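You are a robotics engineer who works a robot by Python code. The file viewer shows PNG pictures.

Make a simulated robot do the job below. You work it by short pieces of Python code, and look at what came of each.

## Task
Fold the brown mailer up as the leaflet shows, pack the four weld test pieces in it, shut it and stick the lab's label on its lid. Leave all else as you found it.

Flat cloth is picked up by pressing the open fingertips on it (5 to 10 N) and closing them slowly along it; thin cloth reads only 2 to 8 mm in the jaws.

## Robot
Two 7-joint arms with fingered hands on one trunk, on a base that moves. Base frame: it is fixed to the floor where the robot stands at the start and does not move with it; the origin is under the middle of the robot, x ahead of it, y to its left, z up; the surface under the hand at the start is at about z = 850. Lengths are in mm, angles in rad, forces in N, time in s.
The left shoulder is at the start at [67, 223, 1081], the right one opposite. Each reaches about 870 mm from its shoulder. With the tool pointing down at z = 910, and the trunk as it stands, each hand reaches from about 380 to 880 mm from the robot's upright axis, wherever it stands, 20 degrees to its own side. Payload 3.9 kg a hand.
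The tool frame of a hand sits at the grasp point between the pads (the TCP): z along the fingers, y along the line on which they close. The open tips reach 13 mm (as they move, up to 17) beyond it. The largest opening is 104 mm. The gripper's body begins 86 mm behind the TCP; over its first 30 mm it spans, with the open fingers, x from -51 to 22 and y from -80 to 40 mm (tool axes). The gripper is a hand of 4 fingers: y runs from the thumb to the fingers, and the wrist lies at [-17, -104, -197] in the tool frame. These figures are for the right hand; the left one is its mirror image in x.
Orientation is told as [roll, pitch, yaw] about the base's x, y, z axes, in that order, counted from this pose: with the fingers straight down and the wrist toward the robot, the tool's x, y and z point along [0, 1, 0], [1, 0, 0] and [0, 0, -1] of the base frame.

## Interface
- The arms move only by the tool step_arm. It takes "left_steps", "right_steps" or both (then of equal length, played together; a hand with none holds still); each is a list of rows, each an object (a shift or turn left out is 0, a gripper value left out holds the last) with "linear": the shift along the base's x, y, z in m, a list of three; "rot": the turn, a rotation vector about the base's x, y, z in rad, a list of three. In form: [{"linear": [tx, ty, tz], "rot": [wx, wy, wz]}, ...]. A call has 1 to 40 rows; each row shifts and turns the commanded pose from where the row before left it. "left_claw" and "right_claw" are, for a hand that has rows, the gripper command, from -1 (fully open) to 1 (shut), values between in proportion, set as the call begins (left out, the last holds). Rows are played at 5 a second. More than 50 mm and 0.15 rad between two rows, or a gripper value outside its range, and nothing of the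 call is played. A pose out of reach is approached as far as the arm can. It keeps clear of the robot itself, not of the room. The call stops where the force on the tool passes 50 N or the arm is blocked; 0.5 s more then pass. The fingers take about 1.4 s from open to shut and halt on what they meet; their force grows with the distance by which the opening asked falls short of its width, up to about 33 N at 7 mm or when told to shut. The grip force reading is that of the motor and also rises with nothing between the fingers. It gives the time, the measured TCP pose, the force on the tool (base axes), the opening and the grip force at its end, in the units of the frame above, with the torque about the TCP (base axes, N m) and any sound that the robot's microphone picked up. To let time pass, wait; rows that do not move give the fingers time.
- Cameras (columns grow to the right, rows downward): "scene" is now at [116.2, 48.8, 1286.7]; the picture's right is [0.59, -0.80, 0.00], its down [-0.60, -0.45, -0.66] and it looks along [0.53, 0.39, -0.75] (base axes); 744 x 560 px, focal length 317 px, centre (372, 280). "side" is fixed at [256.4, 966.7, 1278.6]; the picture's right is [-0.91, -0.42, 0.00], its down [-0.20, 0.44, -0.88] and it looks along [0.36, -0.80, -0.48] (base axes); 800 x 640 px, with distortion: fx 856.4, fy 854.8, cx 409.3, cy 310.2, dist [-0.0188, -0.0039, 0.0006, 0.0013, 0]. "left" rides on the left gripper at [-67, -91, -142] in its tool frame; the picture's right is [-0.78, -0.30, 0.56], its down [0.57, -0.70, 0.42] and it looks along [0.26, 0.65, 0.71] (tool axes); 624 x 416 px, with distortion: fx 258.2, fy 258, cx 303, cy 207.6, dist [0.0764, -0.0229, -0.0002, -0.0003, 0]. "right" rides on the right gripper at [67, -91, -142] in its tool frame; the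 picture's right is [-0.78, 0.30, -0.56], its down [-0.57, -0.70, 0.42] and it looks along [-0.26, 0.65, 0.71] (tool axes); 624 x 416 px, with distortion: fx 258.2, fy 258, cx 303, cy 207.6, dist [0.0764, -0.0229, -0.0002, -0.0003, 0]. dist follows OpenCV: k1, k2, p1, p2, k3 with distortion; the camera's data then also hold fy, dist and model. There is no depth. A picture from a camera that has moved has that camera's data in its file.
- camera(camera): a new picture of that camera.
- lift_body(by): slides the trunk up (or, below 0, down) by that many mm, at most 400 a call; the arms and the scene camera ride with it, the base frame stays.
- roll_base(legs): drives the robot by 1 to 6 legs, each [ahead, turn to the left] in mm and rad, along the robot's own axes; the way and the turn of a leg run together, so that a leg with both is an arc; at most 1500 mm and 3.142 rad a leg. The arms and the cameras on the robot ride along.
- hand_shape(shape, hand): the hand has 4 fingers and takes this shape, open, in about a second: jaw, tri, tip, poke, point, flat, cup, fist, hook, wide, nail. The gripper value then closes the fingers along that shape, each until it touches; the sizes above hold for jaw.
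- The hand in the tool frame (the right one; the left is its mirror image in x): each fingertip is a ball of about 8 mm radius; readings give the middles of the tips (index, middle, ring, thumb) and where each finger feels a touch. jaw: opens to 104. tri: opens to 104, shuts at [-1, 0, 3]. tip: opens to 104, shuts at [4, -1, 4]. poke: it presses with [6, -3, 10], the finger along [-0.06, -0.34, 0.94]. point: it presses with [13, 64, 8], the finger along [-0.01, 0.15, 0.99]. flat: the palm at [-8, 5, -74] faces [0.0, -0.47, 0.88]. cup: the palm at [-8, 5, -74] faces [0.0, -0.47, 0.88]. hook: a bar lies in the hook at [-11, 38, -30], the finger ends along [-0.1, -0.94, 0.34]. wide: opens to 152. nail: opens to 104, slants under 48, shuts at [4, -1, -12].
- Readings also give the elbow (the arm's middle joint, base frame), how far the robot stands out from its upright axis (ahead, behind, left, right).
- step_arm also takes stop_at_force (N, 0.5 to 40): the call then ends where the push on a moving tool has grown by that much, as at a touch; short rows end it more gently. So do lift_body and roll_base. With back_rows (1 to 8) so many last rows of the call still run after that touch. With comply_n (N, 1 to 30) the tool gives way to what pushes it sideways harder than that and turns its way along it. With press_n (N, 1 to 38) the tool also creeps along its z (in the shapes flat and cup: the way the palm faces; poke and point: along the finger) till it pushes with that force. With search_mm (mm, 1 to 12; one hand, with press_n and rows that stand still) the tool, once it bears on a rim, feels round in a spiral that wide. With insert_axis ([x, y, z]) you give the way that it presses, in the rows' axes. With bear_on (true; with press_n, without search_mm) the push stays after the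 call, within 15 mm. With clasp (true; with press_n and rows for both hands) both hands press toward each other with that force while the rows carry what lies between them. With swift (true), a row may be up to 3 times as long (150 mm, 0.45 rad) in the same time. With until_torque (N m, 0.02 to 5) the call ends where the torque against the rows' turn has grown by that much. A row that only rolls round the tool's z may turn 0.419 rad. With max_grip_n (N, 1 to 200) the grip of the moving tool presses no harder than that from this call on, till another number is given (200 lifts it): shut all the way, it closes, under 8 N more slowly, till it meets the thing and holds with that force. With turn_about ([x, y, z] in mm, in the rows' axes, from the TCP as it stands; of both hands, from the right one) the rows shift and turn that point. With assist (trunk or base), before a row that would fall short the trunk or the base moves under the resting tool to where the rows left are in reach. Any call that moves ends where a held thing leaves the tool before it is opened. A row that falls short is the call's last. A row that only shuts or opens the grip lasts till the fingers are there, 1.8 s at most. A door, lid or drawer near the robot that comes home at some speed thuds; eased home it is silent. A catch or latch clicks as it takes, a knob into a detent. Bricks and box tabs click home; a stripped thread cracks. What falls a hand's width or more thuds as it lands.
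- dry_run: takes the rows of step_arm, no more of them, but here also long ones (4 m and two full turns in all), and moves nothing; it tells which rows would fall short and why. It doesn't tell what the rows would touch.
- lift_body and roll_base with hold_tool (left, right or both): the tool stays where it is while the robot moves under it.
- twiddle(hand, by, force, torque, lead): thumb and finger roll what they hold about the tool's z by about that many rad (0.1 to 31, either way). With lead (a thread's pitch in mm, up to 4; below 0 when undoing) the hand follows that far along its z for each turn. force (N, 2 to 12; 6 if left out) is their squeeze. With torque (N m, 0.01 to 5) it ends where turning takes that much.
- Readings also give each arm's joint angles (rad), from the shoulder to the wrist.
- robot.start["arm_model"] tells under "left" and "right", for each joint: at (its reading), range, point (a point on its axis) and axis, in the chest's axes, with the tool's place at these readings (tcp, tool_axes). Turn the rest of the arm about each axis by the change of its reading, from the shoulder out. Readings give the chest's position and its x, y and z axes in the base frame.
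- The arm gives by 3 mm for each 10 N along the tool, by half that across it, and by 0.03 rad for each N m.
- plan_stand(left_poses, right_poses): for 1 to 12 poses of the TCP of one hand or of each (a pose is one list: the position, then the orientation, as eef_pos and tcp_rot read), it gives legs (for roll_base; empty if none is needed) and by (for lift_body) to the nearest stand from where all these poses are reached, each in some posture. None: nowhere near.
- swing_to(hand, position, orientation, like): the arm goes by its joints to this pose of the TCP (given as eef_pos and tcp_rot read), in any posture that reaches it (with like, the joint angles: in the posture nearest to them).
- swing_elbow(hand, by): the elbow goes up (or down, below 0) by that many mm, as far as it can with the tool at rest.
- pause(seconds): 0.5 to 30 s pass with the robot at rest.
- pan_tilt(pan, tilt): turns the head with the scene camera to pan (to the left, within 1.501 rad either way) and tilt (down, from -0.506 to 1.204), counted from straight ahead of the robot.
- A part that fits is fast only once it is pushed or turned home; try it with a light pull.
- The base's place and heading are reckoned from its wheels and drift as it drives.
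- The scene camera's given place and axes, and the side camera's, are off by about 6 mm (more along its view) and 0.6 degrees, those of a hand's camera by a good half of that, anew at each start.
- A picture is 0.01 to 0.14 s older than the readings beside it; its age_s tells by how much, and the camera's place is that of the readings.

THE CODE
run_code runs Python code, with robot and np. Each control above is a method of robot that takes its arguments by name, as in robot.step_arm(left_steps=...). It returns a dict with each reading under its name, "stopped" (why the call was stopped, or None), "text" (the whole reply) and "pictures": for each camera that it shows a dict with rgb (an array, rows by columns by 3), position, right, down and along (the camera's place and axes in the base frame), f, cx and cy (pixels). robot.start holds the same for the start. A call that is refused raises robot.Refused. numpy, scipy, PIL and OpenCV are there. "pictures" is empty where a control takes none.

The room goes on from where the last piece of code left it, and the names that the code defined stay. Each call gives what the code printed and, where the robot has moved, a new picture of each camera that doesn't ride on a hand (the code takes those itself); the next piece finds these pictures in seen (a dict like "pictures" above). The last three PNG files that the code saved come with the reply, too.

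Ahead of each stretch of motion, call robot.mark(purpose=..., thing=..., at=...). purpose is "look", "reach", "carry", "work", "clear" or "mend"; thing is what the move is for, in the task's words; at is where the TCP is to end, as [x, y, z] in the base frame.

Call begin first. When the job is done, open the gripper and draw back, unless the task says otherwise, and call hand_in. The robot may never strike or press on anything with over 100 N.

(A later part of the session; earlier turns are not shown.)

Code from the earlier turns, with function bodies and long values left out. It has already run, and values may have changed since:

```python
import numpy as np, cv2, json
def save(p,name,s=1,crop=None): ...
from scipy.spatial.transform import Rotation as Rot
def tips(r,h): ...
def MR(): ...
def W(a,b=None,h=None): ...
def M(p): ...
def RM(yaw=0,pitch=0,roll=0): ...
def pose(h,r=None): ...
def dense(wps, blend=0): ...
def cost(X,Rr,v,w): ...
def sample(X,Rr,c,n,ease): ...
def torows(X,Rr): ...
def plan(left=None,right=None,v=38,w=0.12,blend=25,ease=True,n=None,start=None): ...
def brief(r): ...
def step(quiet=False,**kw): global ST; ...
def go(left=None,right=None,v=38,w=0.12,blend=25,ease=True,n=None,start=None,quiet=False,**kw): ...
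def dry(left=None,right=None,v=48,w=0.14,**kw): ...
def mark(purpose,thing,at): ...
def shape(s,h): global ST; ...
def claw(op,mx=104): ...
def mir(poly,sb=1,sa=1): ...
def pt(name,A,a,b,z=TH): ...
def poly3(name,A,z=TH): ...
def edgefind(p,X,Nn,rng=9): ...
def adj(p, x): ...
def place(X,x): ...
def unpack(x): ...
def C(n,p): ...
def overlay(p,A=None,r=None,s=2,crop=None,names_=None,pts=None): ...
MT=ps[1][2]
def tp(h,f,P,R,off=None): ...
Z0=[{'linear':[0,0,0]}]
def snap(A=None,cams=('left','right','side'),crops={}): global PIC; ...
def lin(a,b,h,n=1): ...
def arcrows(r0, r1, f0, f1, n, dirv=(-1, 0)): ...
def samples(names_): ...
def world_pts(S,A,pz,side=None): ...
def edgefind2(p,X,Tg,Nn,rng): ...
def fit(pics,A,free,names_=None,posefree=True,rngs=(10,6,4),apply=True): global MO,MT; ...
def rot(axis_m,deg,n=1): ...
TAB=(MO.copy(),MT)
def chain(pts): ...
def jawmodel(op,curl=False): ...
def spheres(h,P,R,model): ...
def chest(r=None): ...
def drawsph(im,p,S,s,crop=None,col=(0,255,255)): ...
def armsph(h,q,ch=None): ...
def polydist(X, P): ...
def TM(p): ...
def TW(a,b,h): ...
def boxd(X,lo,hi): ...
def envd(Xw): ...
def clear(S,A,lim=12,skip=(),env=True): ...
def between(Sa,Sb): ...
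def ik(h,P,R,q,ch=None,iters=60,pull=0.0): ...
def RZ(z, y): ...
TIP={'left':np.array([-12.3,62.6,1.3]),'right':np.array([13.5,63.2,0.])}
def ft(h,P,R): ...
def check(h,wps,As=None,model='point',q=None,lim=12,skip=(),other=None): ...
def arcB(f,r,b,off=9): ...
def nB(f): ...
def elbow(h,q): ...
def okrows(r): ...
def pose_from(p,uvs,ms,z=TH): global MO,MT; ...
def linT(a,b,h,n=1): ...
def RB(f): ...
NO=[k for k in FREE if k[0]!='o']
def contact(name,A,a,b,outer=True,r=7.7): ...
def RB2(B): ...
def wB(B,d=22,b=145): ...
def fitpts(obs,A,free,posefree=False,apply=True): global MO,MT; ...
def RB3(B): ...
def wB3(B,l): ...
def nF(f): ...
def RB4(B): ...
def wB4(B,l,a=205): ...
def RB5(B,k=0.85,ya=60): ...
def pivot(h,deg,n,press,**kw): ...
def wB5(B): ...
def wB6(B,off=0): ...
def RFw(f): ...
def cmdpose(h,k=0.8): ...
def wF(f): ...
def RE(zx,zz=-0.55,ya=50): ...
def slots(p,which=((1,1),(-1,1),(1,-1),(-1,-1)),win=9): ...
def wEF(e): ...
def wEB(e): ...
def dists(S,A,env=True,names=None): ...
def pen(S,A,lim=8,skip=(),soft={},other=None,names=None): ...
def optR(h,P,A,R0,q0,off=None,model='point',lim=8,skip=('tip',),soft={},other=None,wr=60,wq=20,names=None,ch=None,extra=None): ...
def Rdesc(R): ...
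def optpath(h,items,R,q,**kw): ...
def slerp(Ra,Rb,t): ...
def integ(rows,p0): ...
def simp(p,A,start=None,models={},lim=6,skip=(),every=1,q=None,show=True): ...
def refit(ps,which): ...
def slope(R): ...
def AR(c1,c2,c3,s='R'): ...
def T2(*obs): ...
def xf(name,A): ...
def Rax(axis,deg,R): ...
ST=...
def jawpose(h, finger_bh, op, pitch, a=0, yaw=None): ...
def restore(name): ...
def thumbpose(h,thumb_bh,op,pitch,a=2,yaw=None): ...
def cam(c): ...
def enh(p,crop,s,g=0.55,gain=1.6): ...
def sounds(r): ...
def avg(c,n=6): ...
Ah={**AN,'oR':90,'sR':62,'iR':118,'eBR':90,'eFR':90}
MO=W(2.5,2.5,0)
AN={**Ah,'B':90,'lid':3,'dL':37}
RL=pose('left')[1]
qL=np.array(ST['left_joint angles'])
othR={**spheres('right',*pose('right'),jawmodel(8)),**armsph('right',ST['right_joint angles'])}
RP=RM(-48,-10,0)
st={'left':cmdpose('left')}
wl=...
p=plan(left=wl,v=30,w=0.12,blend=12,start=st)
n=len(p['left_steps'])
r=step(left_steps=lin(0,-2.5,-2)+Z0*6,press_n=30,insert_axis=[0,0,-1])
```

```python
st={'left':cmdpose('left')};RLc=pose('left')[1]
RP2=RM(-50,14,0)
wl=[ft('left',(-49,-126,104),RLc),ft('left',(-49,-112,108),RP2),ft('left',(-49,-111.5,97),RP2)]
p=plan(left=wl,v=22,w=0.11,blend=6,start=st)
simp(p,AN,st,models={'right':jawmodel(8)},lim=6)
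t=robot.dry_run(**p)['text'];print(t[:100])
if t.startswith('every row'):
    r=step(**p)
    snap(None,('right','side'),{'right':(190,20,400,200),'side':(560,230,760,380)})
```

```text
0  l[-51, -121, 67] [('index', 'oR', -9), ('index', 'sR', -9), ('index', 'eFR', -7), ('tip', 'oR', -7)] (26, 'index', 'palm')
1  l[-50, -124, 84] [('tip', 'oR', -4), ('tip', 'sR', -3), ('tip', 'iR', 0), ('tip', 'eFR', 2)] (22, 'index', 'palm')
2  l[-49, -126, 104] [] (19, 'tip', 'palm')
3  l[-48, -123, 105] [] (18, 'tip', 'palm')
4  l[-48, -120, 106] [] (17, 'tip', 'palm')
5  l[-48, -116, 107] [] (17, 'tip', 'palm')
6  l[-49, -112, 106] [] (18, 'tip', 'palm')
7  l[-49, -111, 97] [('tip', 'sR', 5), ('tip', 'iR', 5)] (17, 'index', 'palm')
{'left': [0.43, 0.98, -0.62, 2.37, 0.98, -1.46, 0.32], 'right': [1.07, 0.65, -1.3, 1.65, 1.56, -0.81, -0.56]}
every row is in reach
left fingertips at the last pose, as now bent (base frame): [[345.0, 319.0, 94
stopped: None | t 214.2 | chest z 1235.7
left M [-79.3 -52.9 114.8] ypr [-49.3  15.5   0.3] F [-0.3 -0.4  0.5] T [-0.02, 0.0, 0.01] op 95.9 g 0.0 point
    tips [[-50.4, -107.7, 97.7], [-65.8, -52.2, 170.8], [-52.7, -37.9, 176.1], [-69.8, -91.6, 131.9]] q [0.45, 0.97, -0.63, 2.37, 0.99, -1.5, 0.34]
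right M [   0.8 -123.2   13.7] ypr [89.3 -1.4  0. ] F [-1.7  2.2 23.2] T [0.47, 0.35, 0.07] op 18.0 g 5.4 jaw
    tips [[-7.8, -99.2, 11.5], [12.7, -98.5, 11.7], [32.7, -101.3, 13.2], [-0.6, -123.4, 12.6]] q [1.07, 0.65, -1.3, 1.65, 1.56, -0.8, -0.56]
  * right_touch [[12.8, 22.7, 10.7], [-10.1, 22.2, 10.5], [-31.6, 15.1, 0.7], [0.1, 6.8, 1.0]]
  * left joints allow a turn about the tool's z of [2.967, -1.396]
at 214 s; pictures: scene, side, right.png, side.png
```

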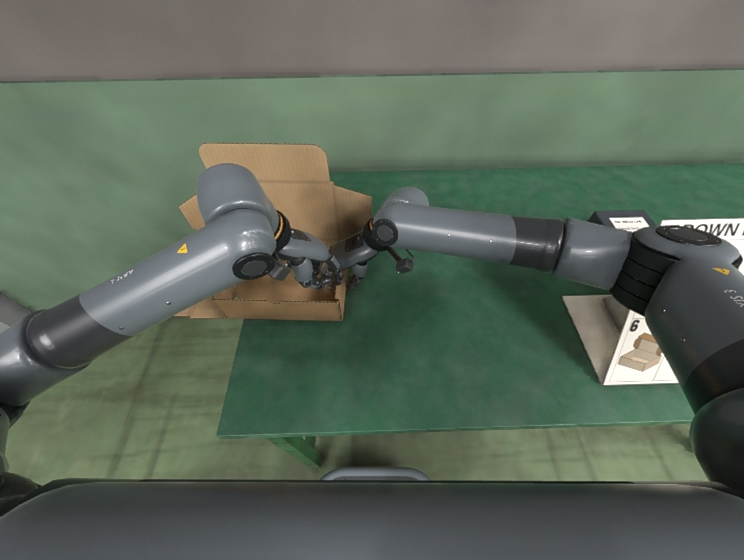

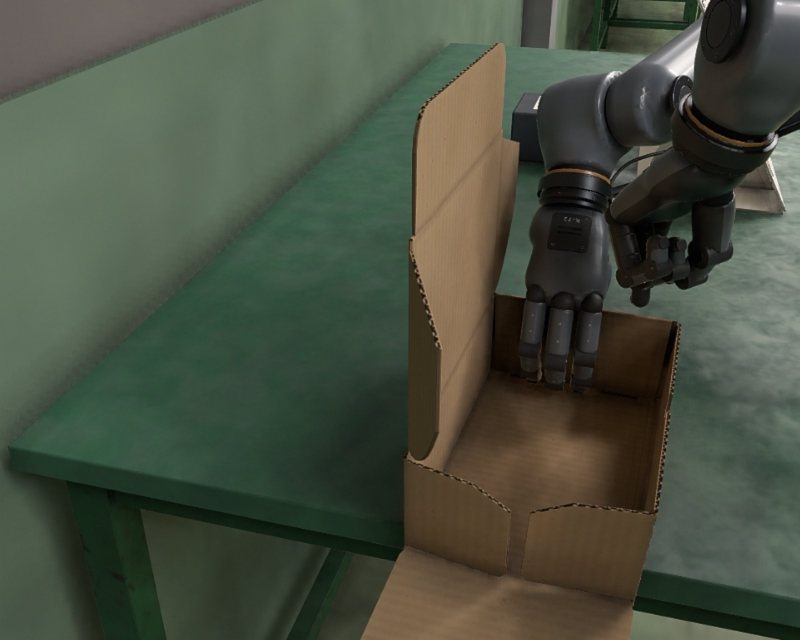

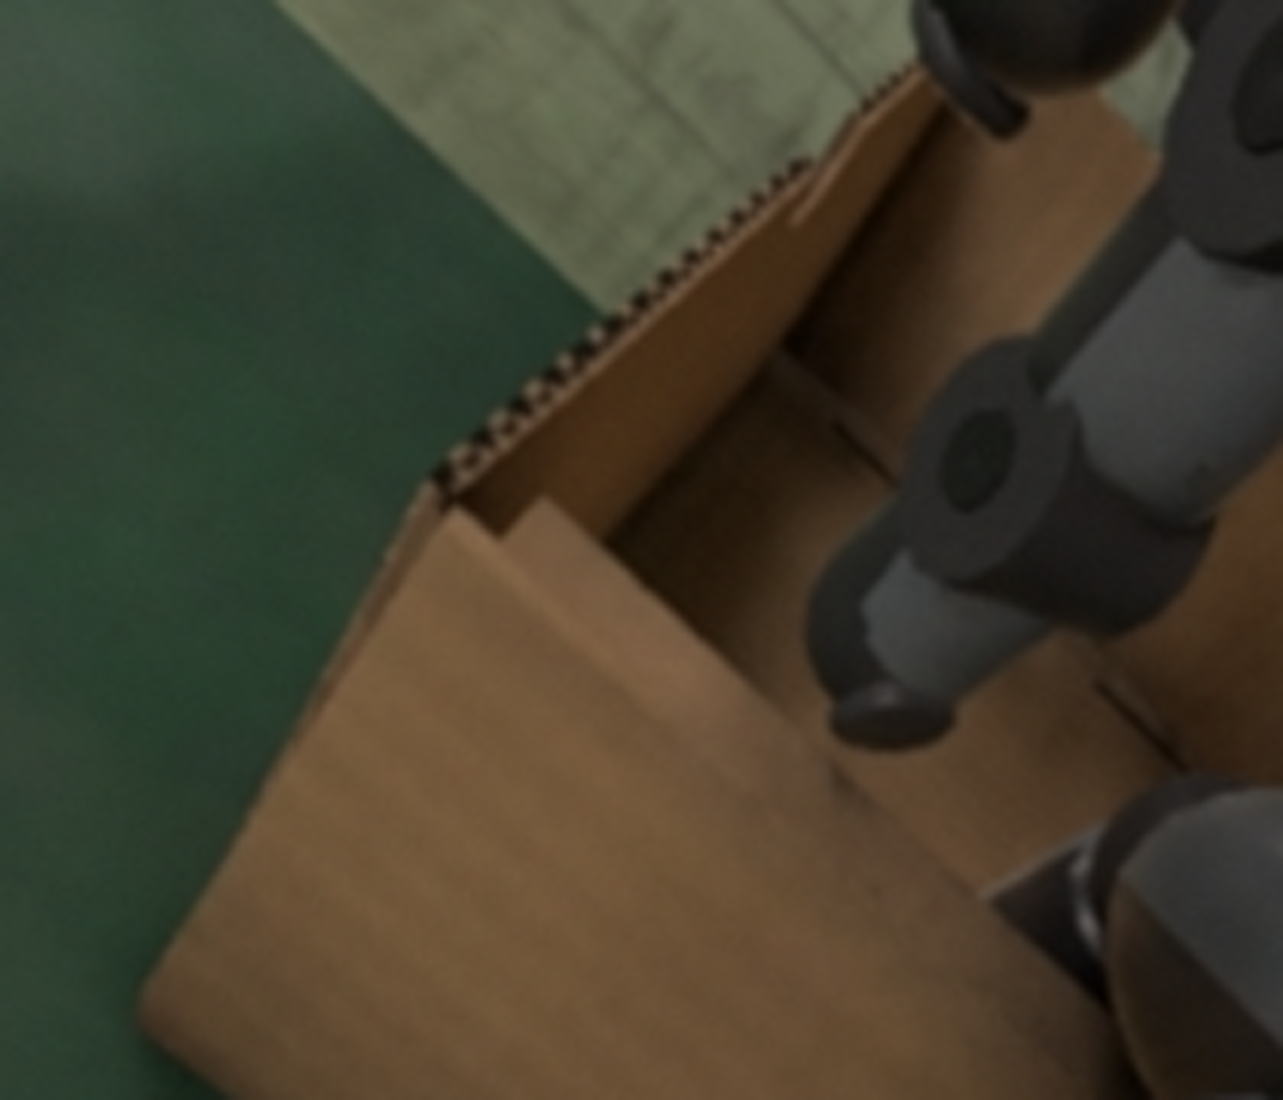

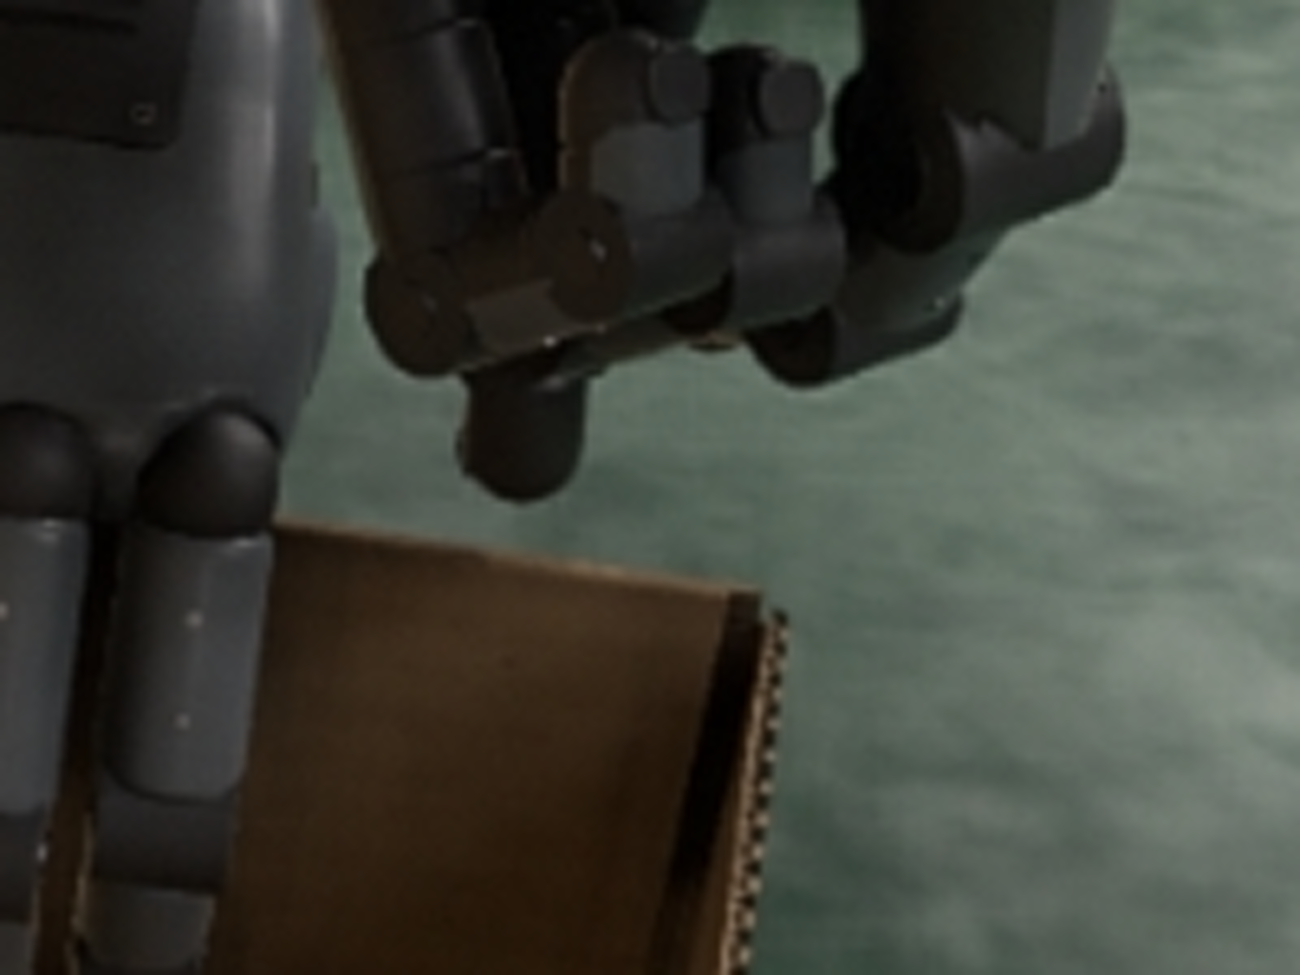

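```python
PA={c:avg(c,3) for c in('right','scene','side')}
MO_b,MT_b=MO.copy(),MT
MT=MT-np.radians(3);MO=W(5,7,0)
Ah={**AN,'oR':90,'sR':76,'iR':104,'dL':35}
Ax=fit([PA['side'],PA['scene'],PA['right']],Ah,['F','B','lid','dL','dR','eFL','eBL','oL'],posefree=True,names_=[k for k in NO if k not in('eFR','eBR')]+['oL'])
Ax=fit([PA['side'],PA['scene'],PA['right']],Ax,['F','B','lid','dL','dR','eFL','eBL','oL'],posefree=True,names_=[k for k in NO if k not in('eFR','eBR')]+['oL'],rngs=(5,3))
print(TM(MO),np.degrees(MT-TAB[1]))
X,e=T2((PA['right'],(190+541/6.11-.5,20+495/6.11-.5)),(PA['side'],(560+729/6.5-.5,230+592/6.5-.5)));print('strip inner front corner',M(X),e)
print('L tip',M(tips(ST,'left')[0]),'R tips',M(tips(ST,'right')).round(1).tolist())
save(overlay(PA['right'],Ax,ST,s=4,crop=(170,20,450,260)),'r.png');save(overlay(PA['side'],Ax,ST,s=2.2,crop=(340,150,800,640)),'s.png')
```

```text
shift [0.2 0.5] turn -1.06 {'F': np.float64(87.1), 'B': np.float64(84.7), 'lid': np.float64(8.2), 'dL': np.float64(33.8), 'dR': np.float64(2.6), 'eFL': np.float64(82.6), 'eBL': np.float64(81.7), 'oL': np.float64(-1.5)} [(113, 0.37), (100, 0.34), (26, 0.91)]
shift [-0.   0.3] turn -0.01 {'F': np.float64(87.0), 'B': np.float64(84.8), 'lid': np.float64(8.1), 'dL': np.float64(33.7), 'dR': np.float64(2.5), 'eFL': np.float64(82.8), 'eBL': np.float64(82.1), 'oL': np.float64(-1.5)} [(110, 0.24), (88, 0.31), (16, 0.61)]
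[-45.6 175.5   0. ] -4.173185177216866
strip inner front corner [ -73.4 -113.7   82.5] [0.4, 0.4]
L tip [ -47.6 -119.    97.7] R tips [[-5.7, -107.5, 11.5], [14.7, -105.3, 11.7], [34.8, -106.7, 13.2], [3.2, -131.1, 12.6]]
at 214 s; pictures: r.png, s.png
```

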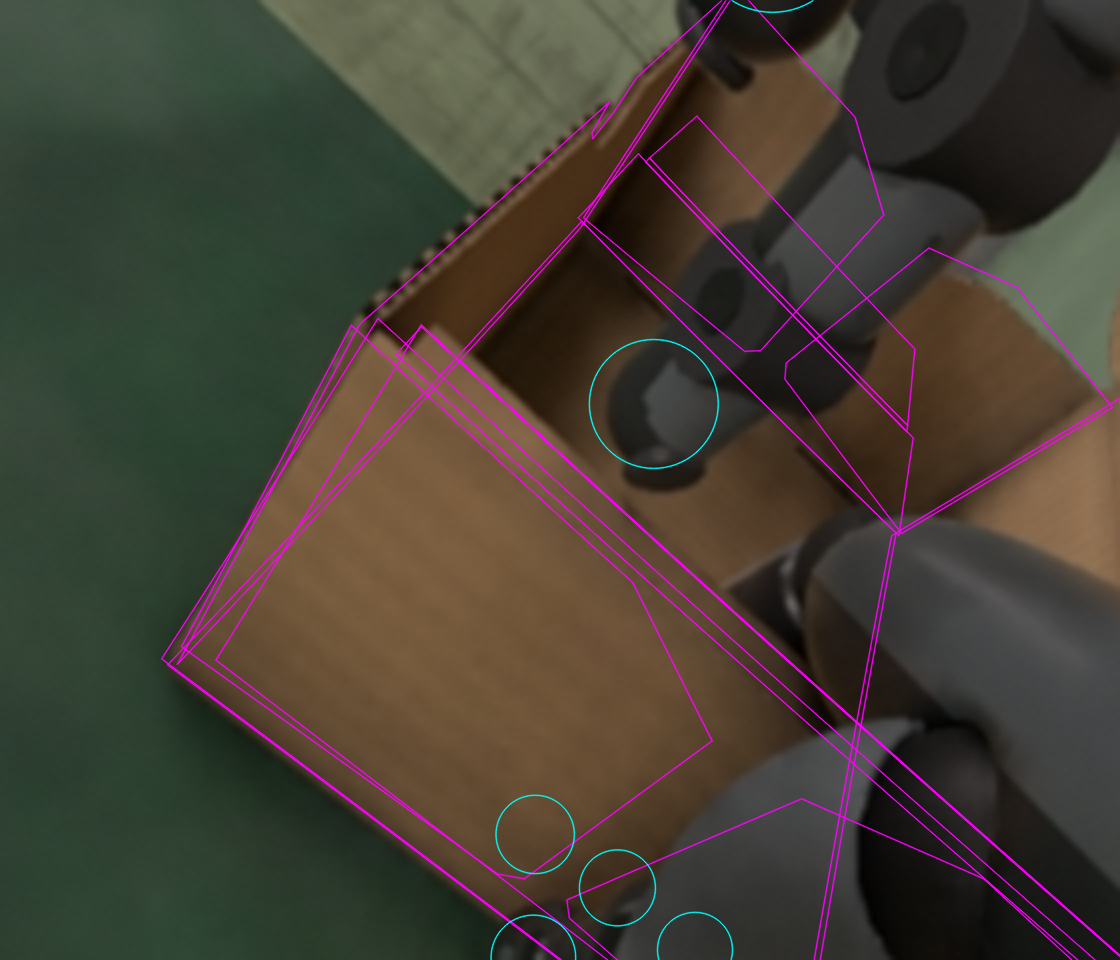

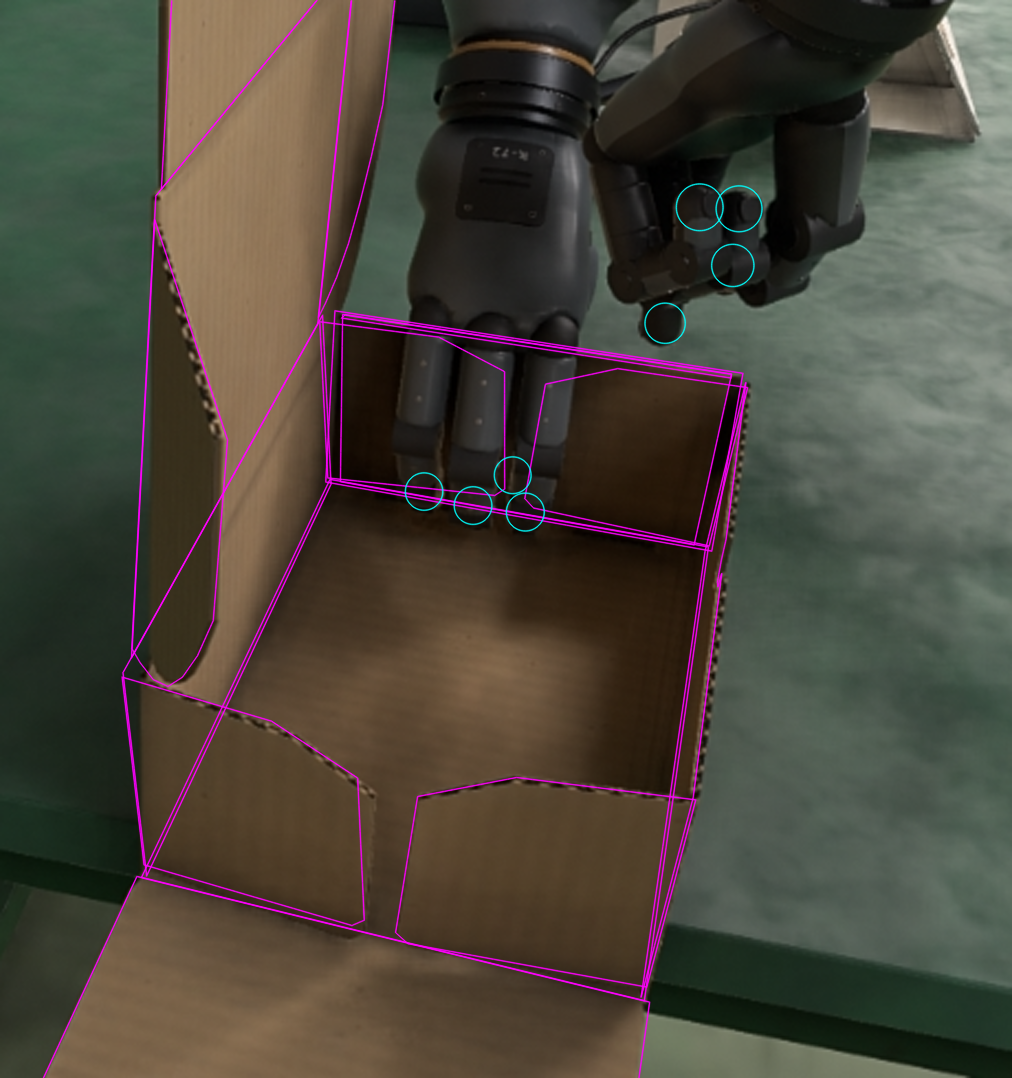

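```python
AN={**Ax,'B':89,'lid':3}
r=step(left_steps=lin(0,7,-2)+lin(0,0,-3),quiet=True);print(M(tips(ST,'left')[0]))
r=step(left_steps=Z0*5,press_n=26,insert_axis=[0,0,-1]);print(sounds(r))
save(cam('right'),'r2.png',6,(190,20,400,200))
save(enh(avg('side',3),(480,270,690,420),6,g=0.7,gain=1.4),'s.png')
```

```text
[ -47.4 -112.5   93.6]
stopped: None | t 216.1 | chest z 1235.9
left M [-77.5 -61.9 102.8] ypr [-45.3  12.8   0.3] F [-3.2  4.4 22.7] T [-1.06, -0.82, -0.01] op 95.9 g 0.2 point
    tips [[-44.7, -111.0, 88.1], [-66.0, -58.4, 159.2], [-54.0, -43.1, 164.4], [-65.9, -99.2, 121.5]] q [0.39, 0.99, -0.62, 2.37, 0.95, -1.42, 0.3]
right M [   4.5 -131.    13.9] ypr [93.2 -1.3 -0.3] F [ 0.5  2.2 20.8] T [0.52, 0.33, 0.0] op 17.9 g 5.9 jaw
    tips [[-5.7, -107.7, 11.6], [14.4, -105.3, 12.6], [34.8, -107.0, 13.5], [3.1, -131.3, 12.8]] q [1.07, 0.65, -1.3, 1.64, 1.56, -0.8, -0.56]
  * left_mean force [-2.19, 2.66, 13.39]
  * left_touch [[-13.4, 66.1, 6.5], None, None, None]
  * right_mean force [-0.66, 2.5, 21.4]
  * right_touch [[13.5, 22.5, 10.1], [-10.0, 22.5, 12.3], [-31.5, 14.9, 1.1], [-0.5, 7.1, 0.5]]
  * left joints allow a turn about the tool's z of [2.793, -1.047]
  * heard click, click
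['heard: click, click']
at 216 s; pictures: scene, side, r2.png, s.png
```

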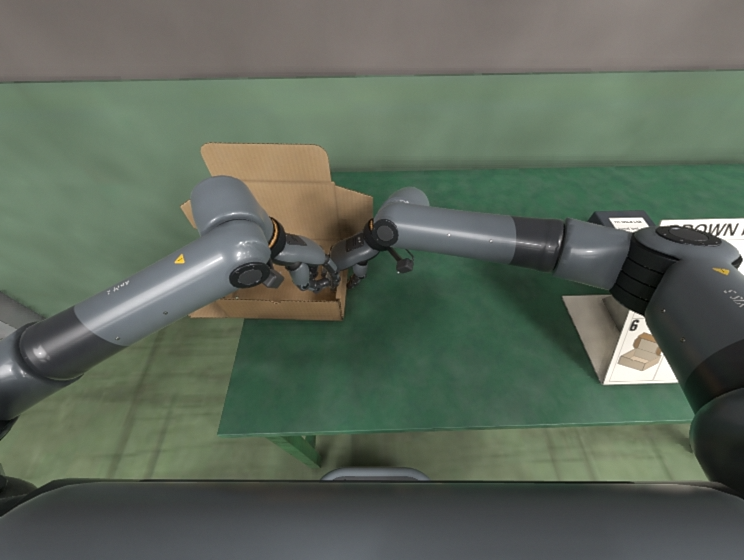

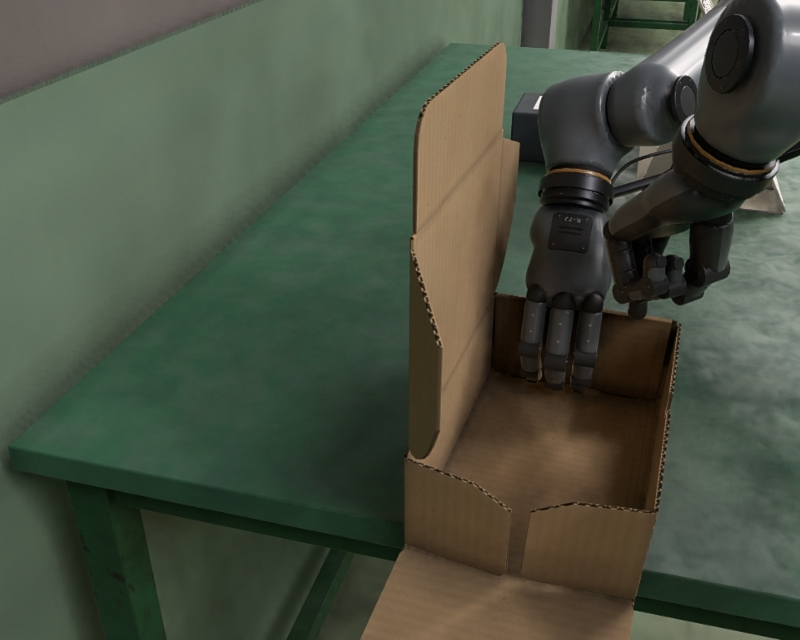

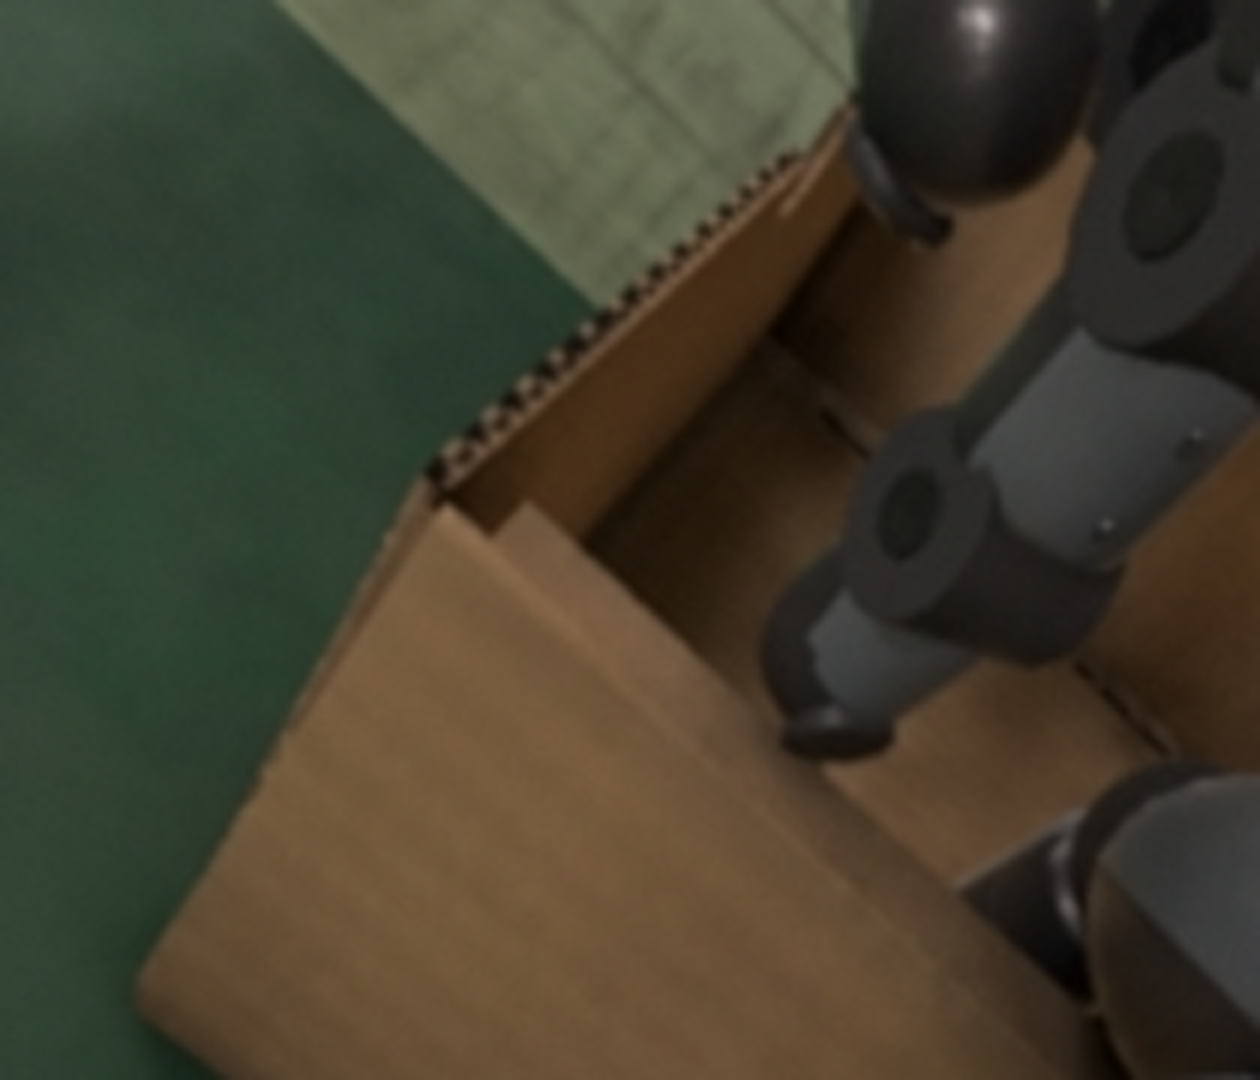

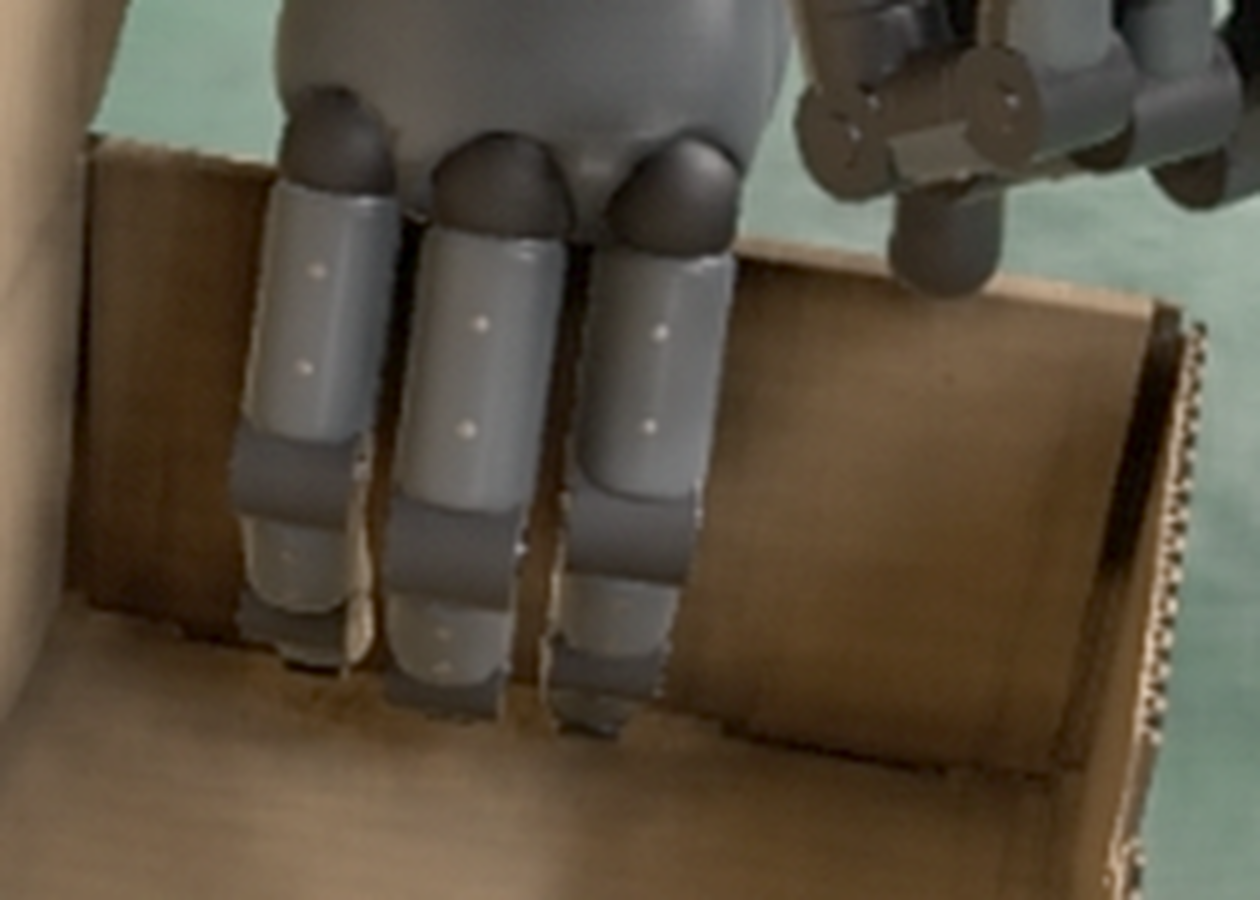

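```python
AN={**AN,'oR':90,'sR':90,'iR':90,'eBR':90,'eFR':90,'tuck':2}
MO_o,MT_o=MO.copy(),MT
# new place of the mailer: square to the table, 48 mm to the right
MO_n=TW(-47,127,0);MO_n[2]=MO[2];MT_n=TAB[1]
def carried(Pw,Rw,O0,T0,O1,T1):
    Rz=Rot.from_euler('z',T1-T0).as_matrix();return (O1+Rz@(Pw-O0),Rz@Rw)
Pr,Rr_=pose('right');tgR=carried(Pr+[0,0,-1.5],Rr_,MO_o,MT_o,MO_n,MT_n)
stR=(Pr+[0,0,-10.5],Rr_)
PL0,RL0=cmdpose('left');tipL=tips(ST,'left')[0]
MO,MT=MO_n,MT_n
qL=np.array(ST['left_joint angles'])
RD=RM(-15,-18,0)
its=[]
for d,l,B_ in ((35,3,89),(15,-6,86),(-10,-11,85),(-30,-13,85),(-48,-13,85)):
    A={**AN,'dL':d,'lid':l,'B':B_};its.append((contact('dL',A,236,170,outer=False),A))
PD=[ft('left',P,RD) for P,A in its];print([P.round(0).tolist() for P,A in its])
check('left',PD,[A for P,A in its],lim=10,skip=('tip',))
wl=[(tipL+[0,0,26]-RL0@TIP['left'],RL0),ft('left',(-45,20,150),slerp(RL0,RD,.55)),ft('left',(5,145,160),RD),ft('left',its[0][0]+[-12,-6,0],RD)]
pL=plan(left=wl,v=42,w=0.13,blend=20,start={'left':(PL0,RL0)})['left_steps']
pR=plan(right=[(Pr+[0,0,-1.5],Rr_)],n=1,start={'right':stR})['right_steps']+Z0*2
pR+=plan(right=[tgR],n=5,start={'right':(Pr+[0,0,-1.5],Rr_)})['right_steps'];pR+=Z0*(len(pL)-len(pR))
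p={'left_steps':pL,'right_steps':pR}
simp(p,None,{'left':(PL0,RL0),'right':stR},models={'right':jawmodel(8)},lim=6)
print(robot.dry_run(**p)['text'][:100])
```

```text
[[34.0, 154.0, 159.0], [73.0, 166.0, 163.0], [107.0, 171.0, 157.0], [129.0, 166.0, 149.0], [145.0, 157.0, 144.0]]
0 ikerr 1 [-0.4, 1.03, 0.09, 2.38, 0.65, -0.8, 0.44] [('index', 'dL', 3)] 
1 ikerr 0 [-0.26, 1.08, 0.03, 2.26, 0.72, -0.79, 0.42] [('index', 'dL', 5)] 
2 ikerr 0 [-0.12, 1.09, -0.06, 2.14, 0.74, -0.77, 0.41] [('index', 'dL', 6)] 
3 ikerr 0 [-0.02, 1.07, -0.14, 2.07, 0.73, -0.77, 0.4] [('index', 'dL', 5)] 
4 ikerr 0 [0.05, 1.03, -0.2, 2.02, 0.7, -0.78, 0.41] [('index', 'dL', 4)] 
0  l[-50, -61, 88] [] r[-4, -82, 12] [('middle', 'table', 1), ('thumb', 'table', 1), ('index', 'table', 2), ('ring', 'table', 5)] (14, 'index', 'palm')
1  l[-50, -51, 117] [] r[-4, -82, 12] [('middle', 'table', 1), ('thumb', 'table', 1), ('index', 'table', 2), ('ring', 'table', 5)] (21, 'tip', 'palm')
2  l[-48, -29, 128] [] r[-4, -82, 12] [('middle', 'table', 1), ('thumb', 'table', 1), ('index', 'table', 2), ('ring', 'table', 5)] (34, 'tip', 'palm')
3  l[-46, -6, 138] [] r[-3, -89, 12] [('middle', 'table', 1), ('thumb', 'table', 1), ('index', 'table', 2), ('ring', 'table', 5)] 
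4  l[-43, 19, 148] IK25 [] r[-1, -100, 12] [('middle', 'table', 1), ('thumb', 'table', 1), ('index', 'table', 2), ('ring', 'table', 5)] 
5  l[-28, 60, 153] IK28 [] r[2, -113, 12] [('middle', 'table', 1), ('thumb', 'table', 1), ('index', 'table', 2), ('ring', 'table', 5)] 
6  l[-10, 104, 157] IK20 [] r[3, -125, 12] [('middle', 'table', 1), ('thumb', 'table', 1), ('index', 'table', 2), ('ring', 'table', 5)] 
7  l[7, 139, 160] [] r[5, -131, 12] [('middle', 'table', 1), ('thumb', 'table', 1), ('index', 'table', 2), ('ring', 'table', 5)] 
8  l[22, 148, 159] [] r[5, -131, 12] [('middle', 'table', 1), ('thumb', 'table', 1), ('index', 'table', 2), ('ring', 'table', 5)] 
{'left': [-0.01, -0.14, 0.34, 2.42, 0.37, -1.53, -0.47], 'right': [1.04, 0.73, -1.25, 1.62, 1.7, -0.88, -0.8]}
left hand would fall short: row 5, 6, 7 (row 5: the arm would meet the robot's body; short by 5.0 mm
at 216 s; pictures: scene, side
```

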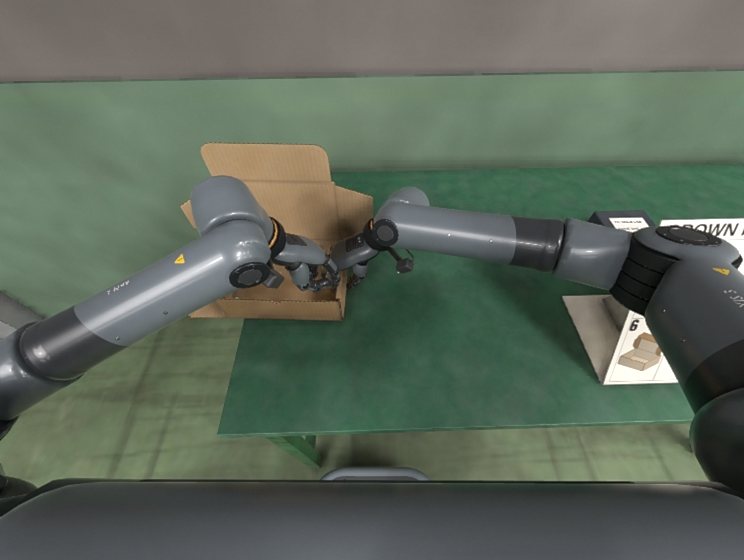

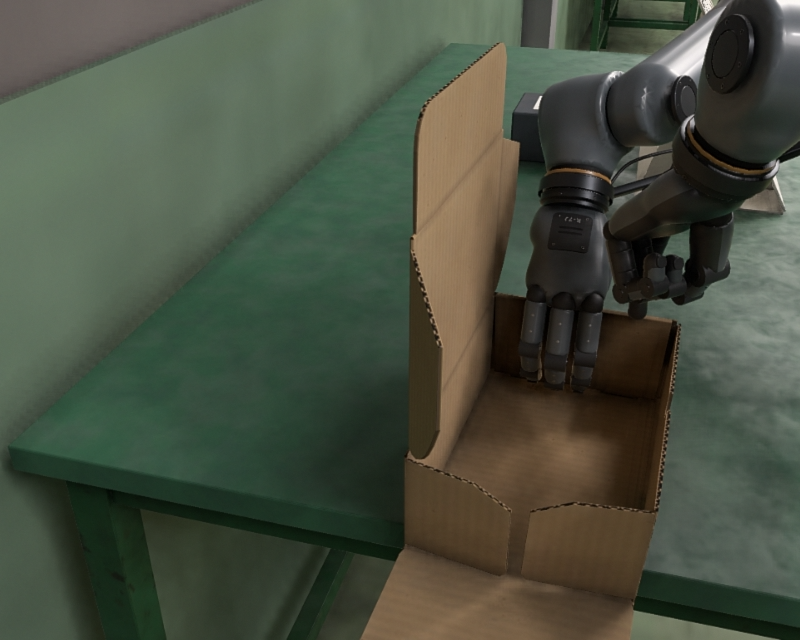

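```python
MO_n=TW(-12,127,0);MO_n[2]=MO[2];MO,MT=MO_n,MT_n
tgR=carried(Pr+[0,0,-1.5],Rr_,MO_o,MT_o,MO_n,MT_n)
RD=RM(-32,-10,0)
PD=[ft('left',P,RD) for P,A in its]
check('left',PD,[A for P,A in its],lim=10,skip=('tip',))
wl=[(tipL+[0,0,26]-RL0@TIP['left'],RL0),ft('left',(-45,20,140),RM(-45,3,0)),ft('left',(-5,135,158),RD),ft('left',its[0][0]+[-14,-7,0],RD)]
pL=plan(left=wl,v=36,w=0.13,blend=20,start={'left':(PL0,RL0)})['left_steps']
pR=plan(right=[(Pr+[0,0,-1.5],Rr_)],n=1,start={'right':stR})['right_steps']+Z0*2
pR+=plan(right=[tgR],n=5,start={'right':(Pr+[0,0,-1.5],Rr_)})['right_steps'];pR+=Z0*(len(pL)-len(pR))
p={'left_steps':pL,'right_steps':pR}
simp(p,AN,{'left':(PL0,RL0),'right':stR},models={'right':jawmodel(8)},lim=6,skip=('middle','thumb','ring','index'))
print(robot.dry_run(**p)['text'][:100])
```

```text
0 ikerr 0 [-0.09, 1.19, 0.06, 2.12, 1.27, -0.93, -0.06] [('index', 'dL', 1)] 
1 ikerr 0 [0.08, 1.19, -0.04, 1.97, 1.32, -0.94, -0.11] [('index', 'dL', 4)] 
2 ikerr 0 [0.23, 1.15, -0.15, 1.83, 1.33, -0.95, -0.17] [('index', 'dL', 5)] 
3 ikerr 0 [0.32, 1.11, -0.22, 1.75, 1.31, -0.95, -0.19] [('index', 'dL', 5)] 
4 ikerr 0 [0.39, 1.07, -0.27, 1.69, 1.28, -0.95, -0.19] [('index', 'dL', 4)] 
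0  l[-85, -62, 85] [('tip', 'F', 0)] r[-39, -82, 12] [] (13, 'index', 'palm')
1  l[-83, -53, 112] [] r[-39, -82, 12] [] (17, 'tip', 'palm')
2  l[-67, -23, 126] [] r[-39, -82, 12] [] (29, 'tip', 'palm')
3  l[-51, 9, 136] [] r[-33, -89, 12] [] 
4  l[-37, 43, 144] [] r[-23, -100, 12] [] 
5  l[-24, 78, 149] [] r[-11, -113, 12] [] 
6  l[-12, 115, 155] [] r[-1, -125, 12] [('palm', 'sR', 6), ('palm', 'iR', 6)] 
7  l[6, 140, 158] [] r[5, -131, 12] [('palm', 'sR', 3), ('palm', 'iR', 3), ('palm', 'oR', 5)] 
8  l[20, 147, 159] [] r[5, -131, 12] [('palm', 'sR', 3), ('palm', 'iR', 3), ('palm', 'oR', 5)] 
{'left': [-0.14, 1.12, 0.11, 2.18, 1.22, -0.97, -0.05], 'right': [1.07, 0.64, -1.21, 1.43, 1.76, -0.93, -0.9]}
every row is in reach
left fingertips at the last pose, as now bent (base frame): [[401.0, 560.0, 10
at 216 s; pictures: scene, side
```

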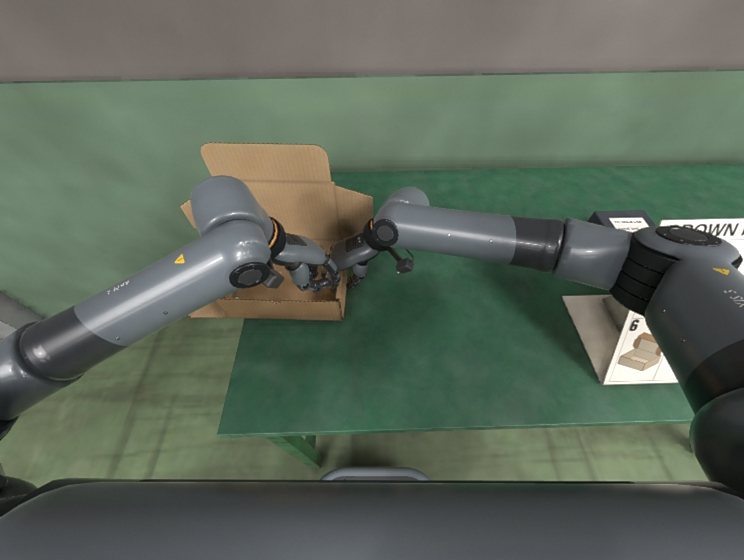

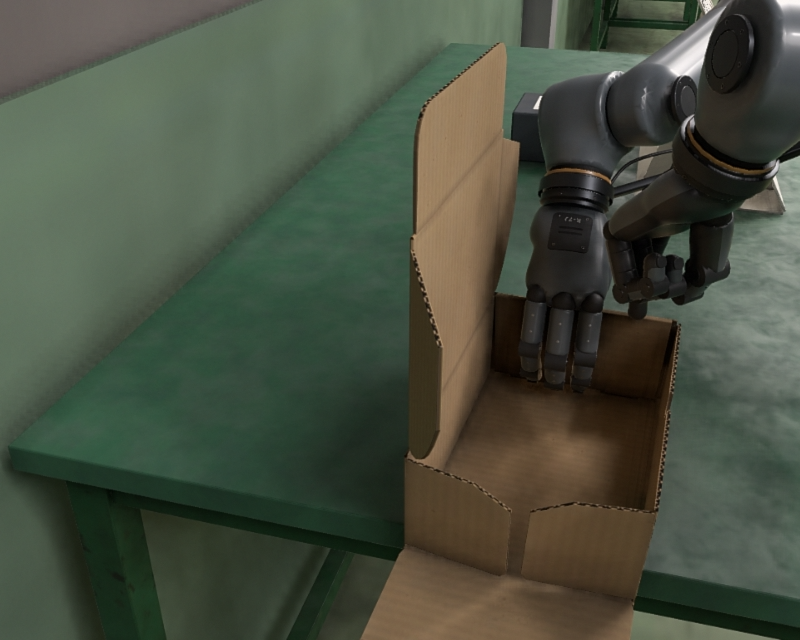

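```python
pL=plan(left=wl,v=29,w=0.13,blend=20,start={'left':(PL0,RL0)})['left_steps']
pR=pR[:8]+lin(0,0,-4,2);pR+=Z0*(len(pL)-len(pR));print(len(pL),len(pR))
mark('carry','mailer, onto the table (left finger to its dust flap)',tgR[0])
r=step(left_steps=pL,right_steps=pR,right_claw=1,max_grip_n=28);print(sounds(r))
PA={c:avg(c,2) for c in('right','scene','side','left')}
NF=[k for k in NO if k not in('eFR','eBR','iR')]+['oL']
FA=['F','B','lid','tuck','dL','dR','eFL','eBL','oL']
Ax=fit([PA['side'],PA['scene'],PA['right'],PA['left']],AN,FA,names_=NF)
Ax=fit([PA['side'],PA['scene'],PA['right'],PA['left']],Ax,FA,names_=NF,rngs=(5,3))
print(TM(MO),np.degrees(MT-TAB[1]))
save(overlay(PA['left'],Ax,ST,s=2),'l.png');save(overlay(PA['side'],Ax,ST,s=1.6),'s.png')
```

```text
11 11
stopped: None | t 218.8 | chest z 1234.7
left M [-29.  193.8 158.7] ypr [-31.9  -7.2  -0.5] F [-0.7 -0.5 -0.8] T [-0.03, -0.07, 0.03] op 95.9 g 0.1 point
    tips [[16.9, 150.4, 166.8], [-34.8, 210.9, 213.4], [-28.0, 229.4, 217.2], [-16.1, 165.0, 188.4]] q [-0.11, 1.1, 0.14, 2.18, 1.23, -1.08, -0.04]
right M [   3.  -132.1   13.4] ypr [93.3 -1.2 -0.2] F [-1.8  1.3 22. ] T [0.48, 0.28, 0.03] op 16.1 g 28.5 jaw
    tips [[-7.5, -109.3, 10.7], [13.1, -108.6, 10.5], [32.3, -109.2, 14.2], [2.5, -129.3, 14.5]] q [1.06, 0.65, -1.2, 1.45, 1.74, -0.95, -0.89]
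  * right_touch [[11.2, 20.9, 8.0], [-10.6, 18.1, 6.7], [-30.9, 15.3, -0.4], [-0.5, 8.4, -0.1]]
  * left joints allow a turn about the tool's z of [3.316, -2.618]
  * right joints allow a turn about the tool's z of [2.967, -1.047]
[]
shift [ 0.7 -2.1] turn -0.65 {'F': np.float64(86.9), 'B': np.float64(88.6), 'lid': np.float64(2.3), 'tuck': np.float64(2.7), 'dL': np.float64(32.4), 'dR': np.float64(0.8), 'eFL': np.float64(82.0), 'eBL': np.float64(84.0), 'oL': np.float64(0.1)} [(109, 0.45), (173, 0.29), (44, 0.23), (102, 0.59)]
shift [ 0.  -0.2] turn 0.02 {'F': np.float64(86.9), 'B': np.float64(88.6), 'lid': np.float64(2.1), 'tuck': np.float64(2.7), 'dL': np.float64(32.3), 'dR': np.float64(0.9), 'eFL': np.float64(81.5), 'eBL': np.float64(83.6), 'oL': np.float64(0.1)} [(96, 0.33), (162, 0.25), (49, 0.19), (91, 0.53)]
[-11.3 124.7   0. ] -0.6329748737690982
at 219 s; pictures: scene, side, l.png, s.png
```

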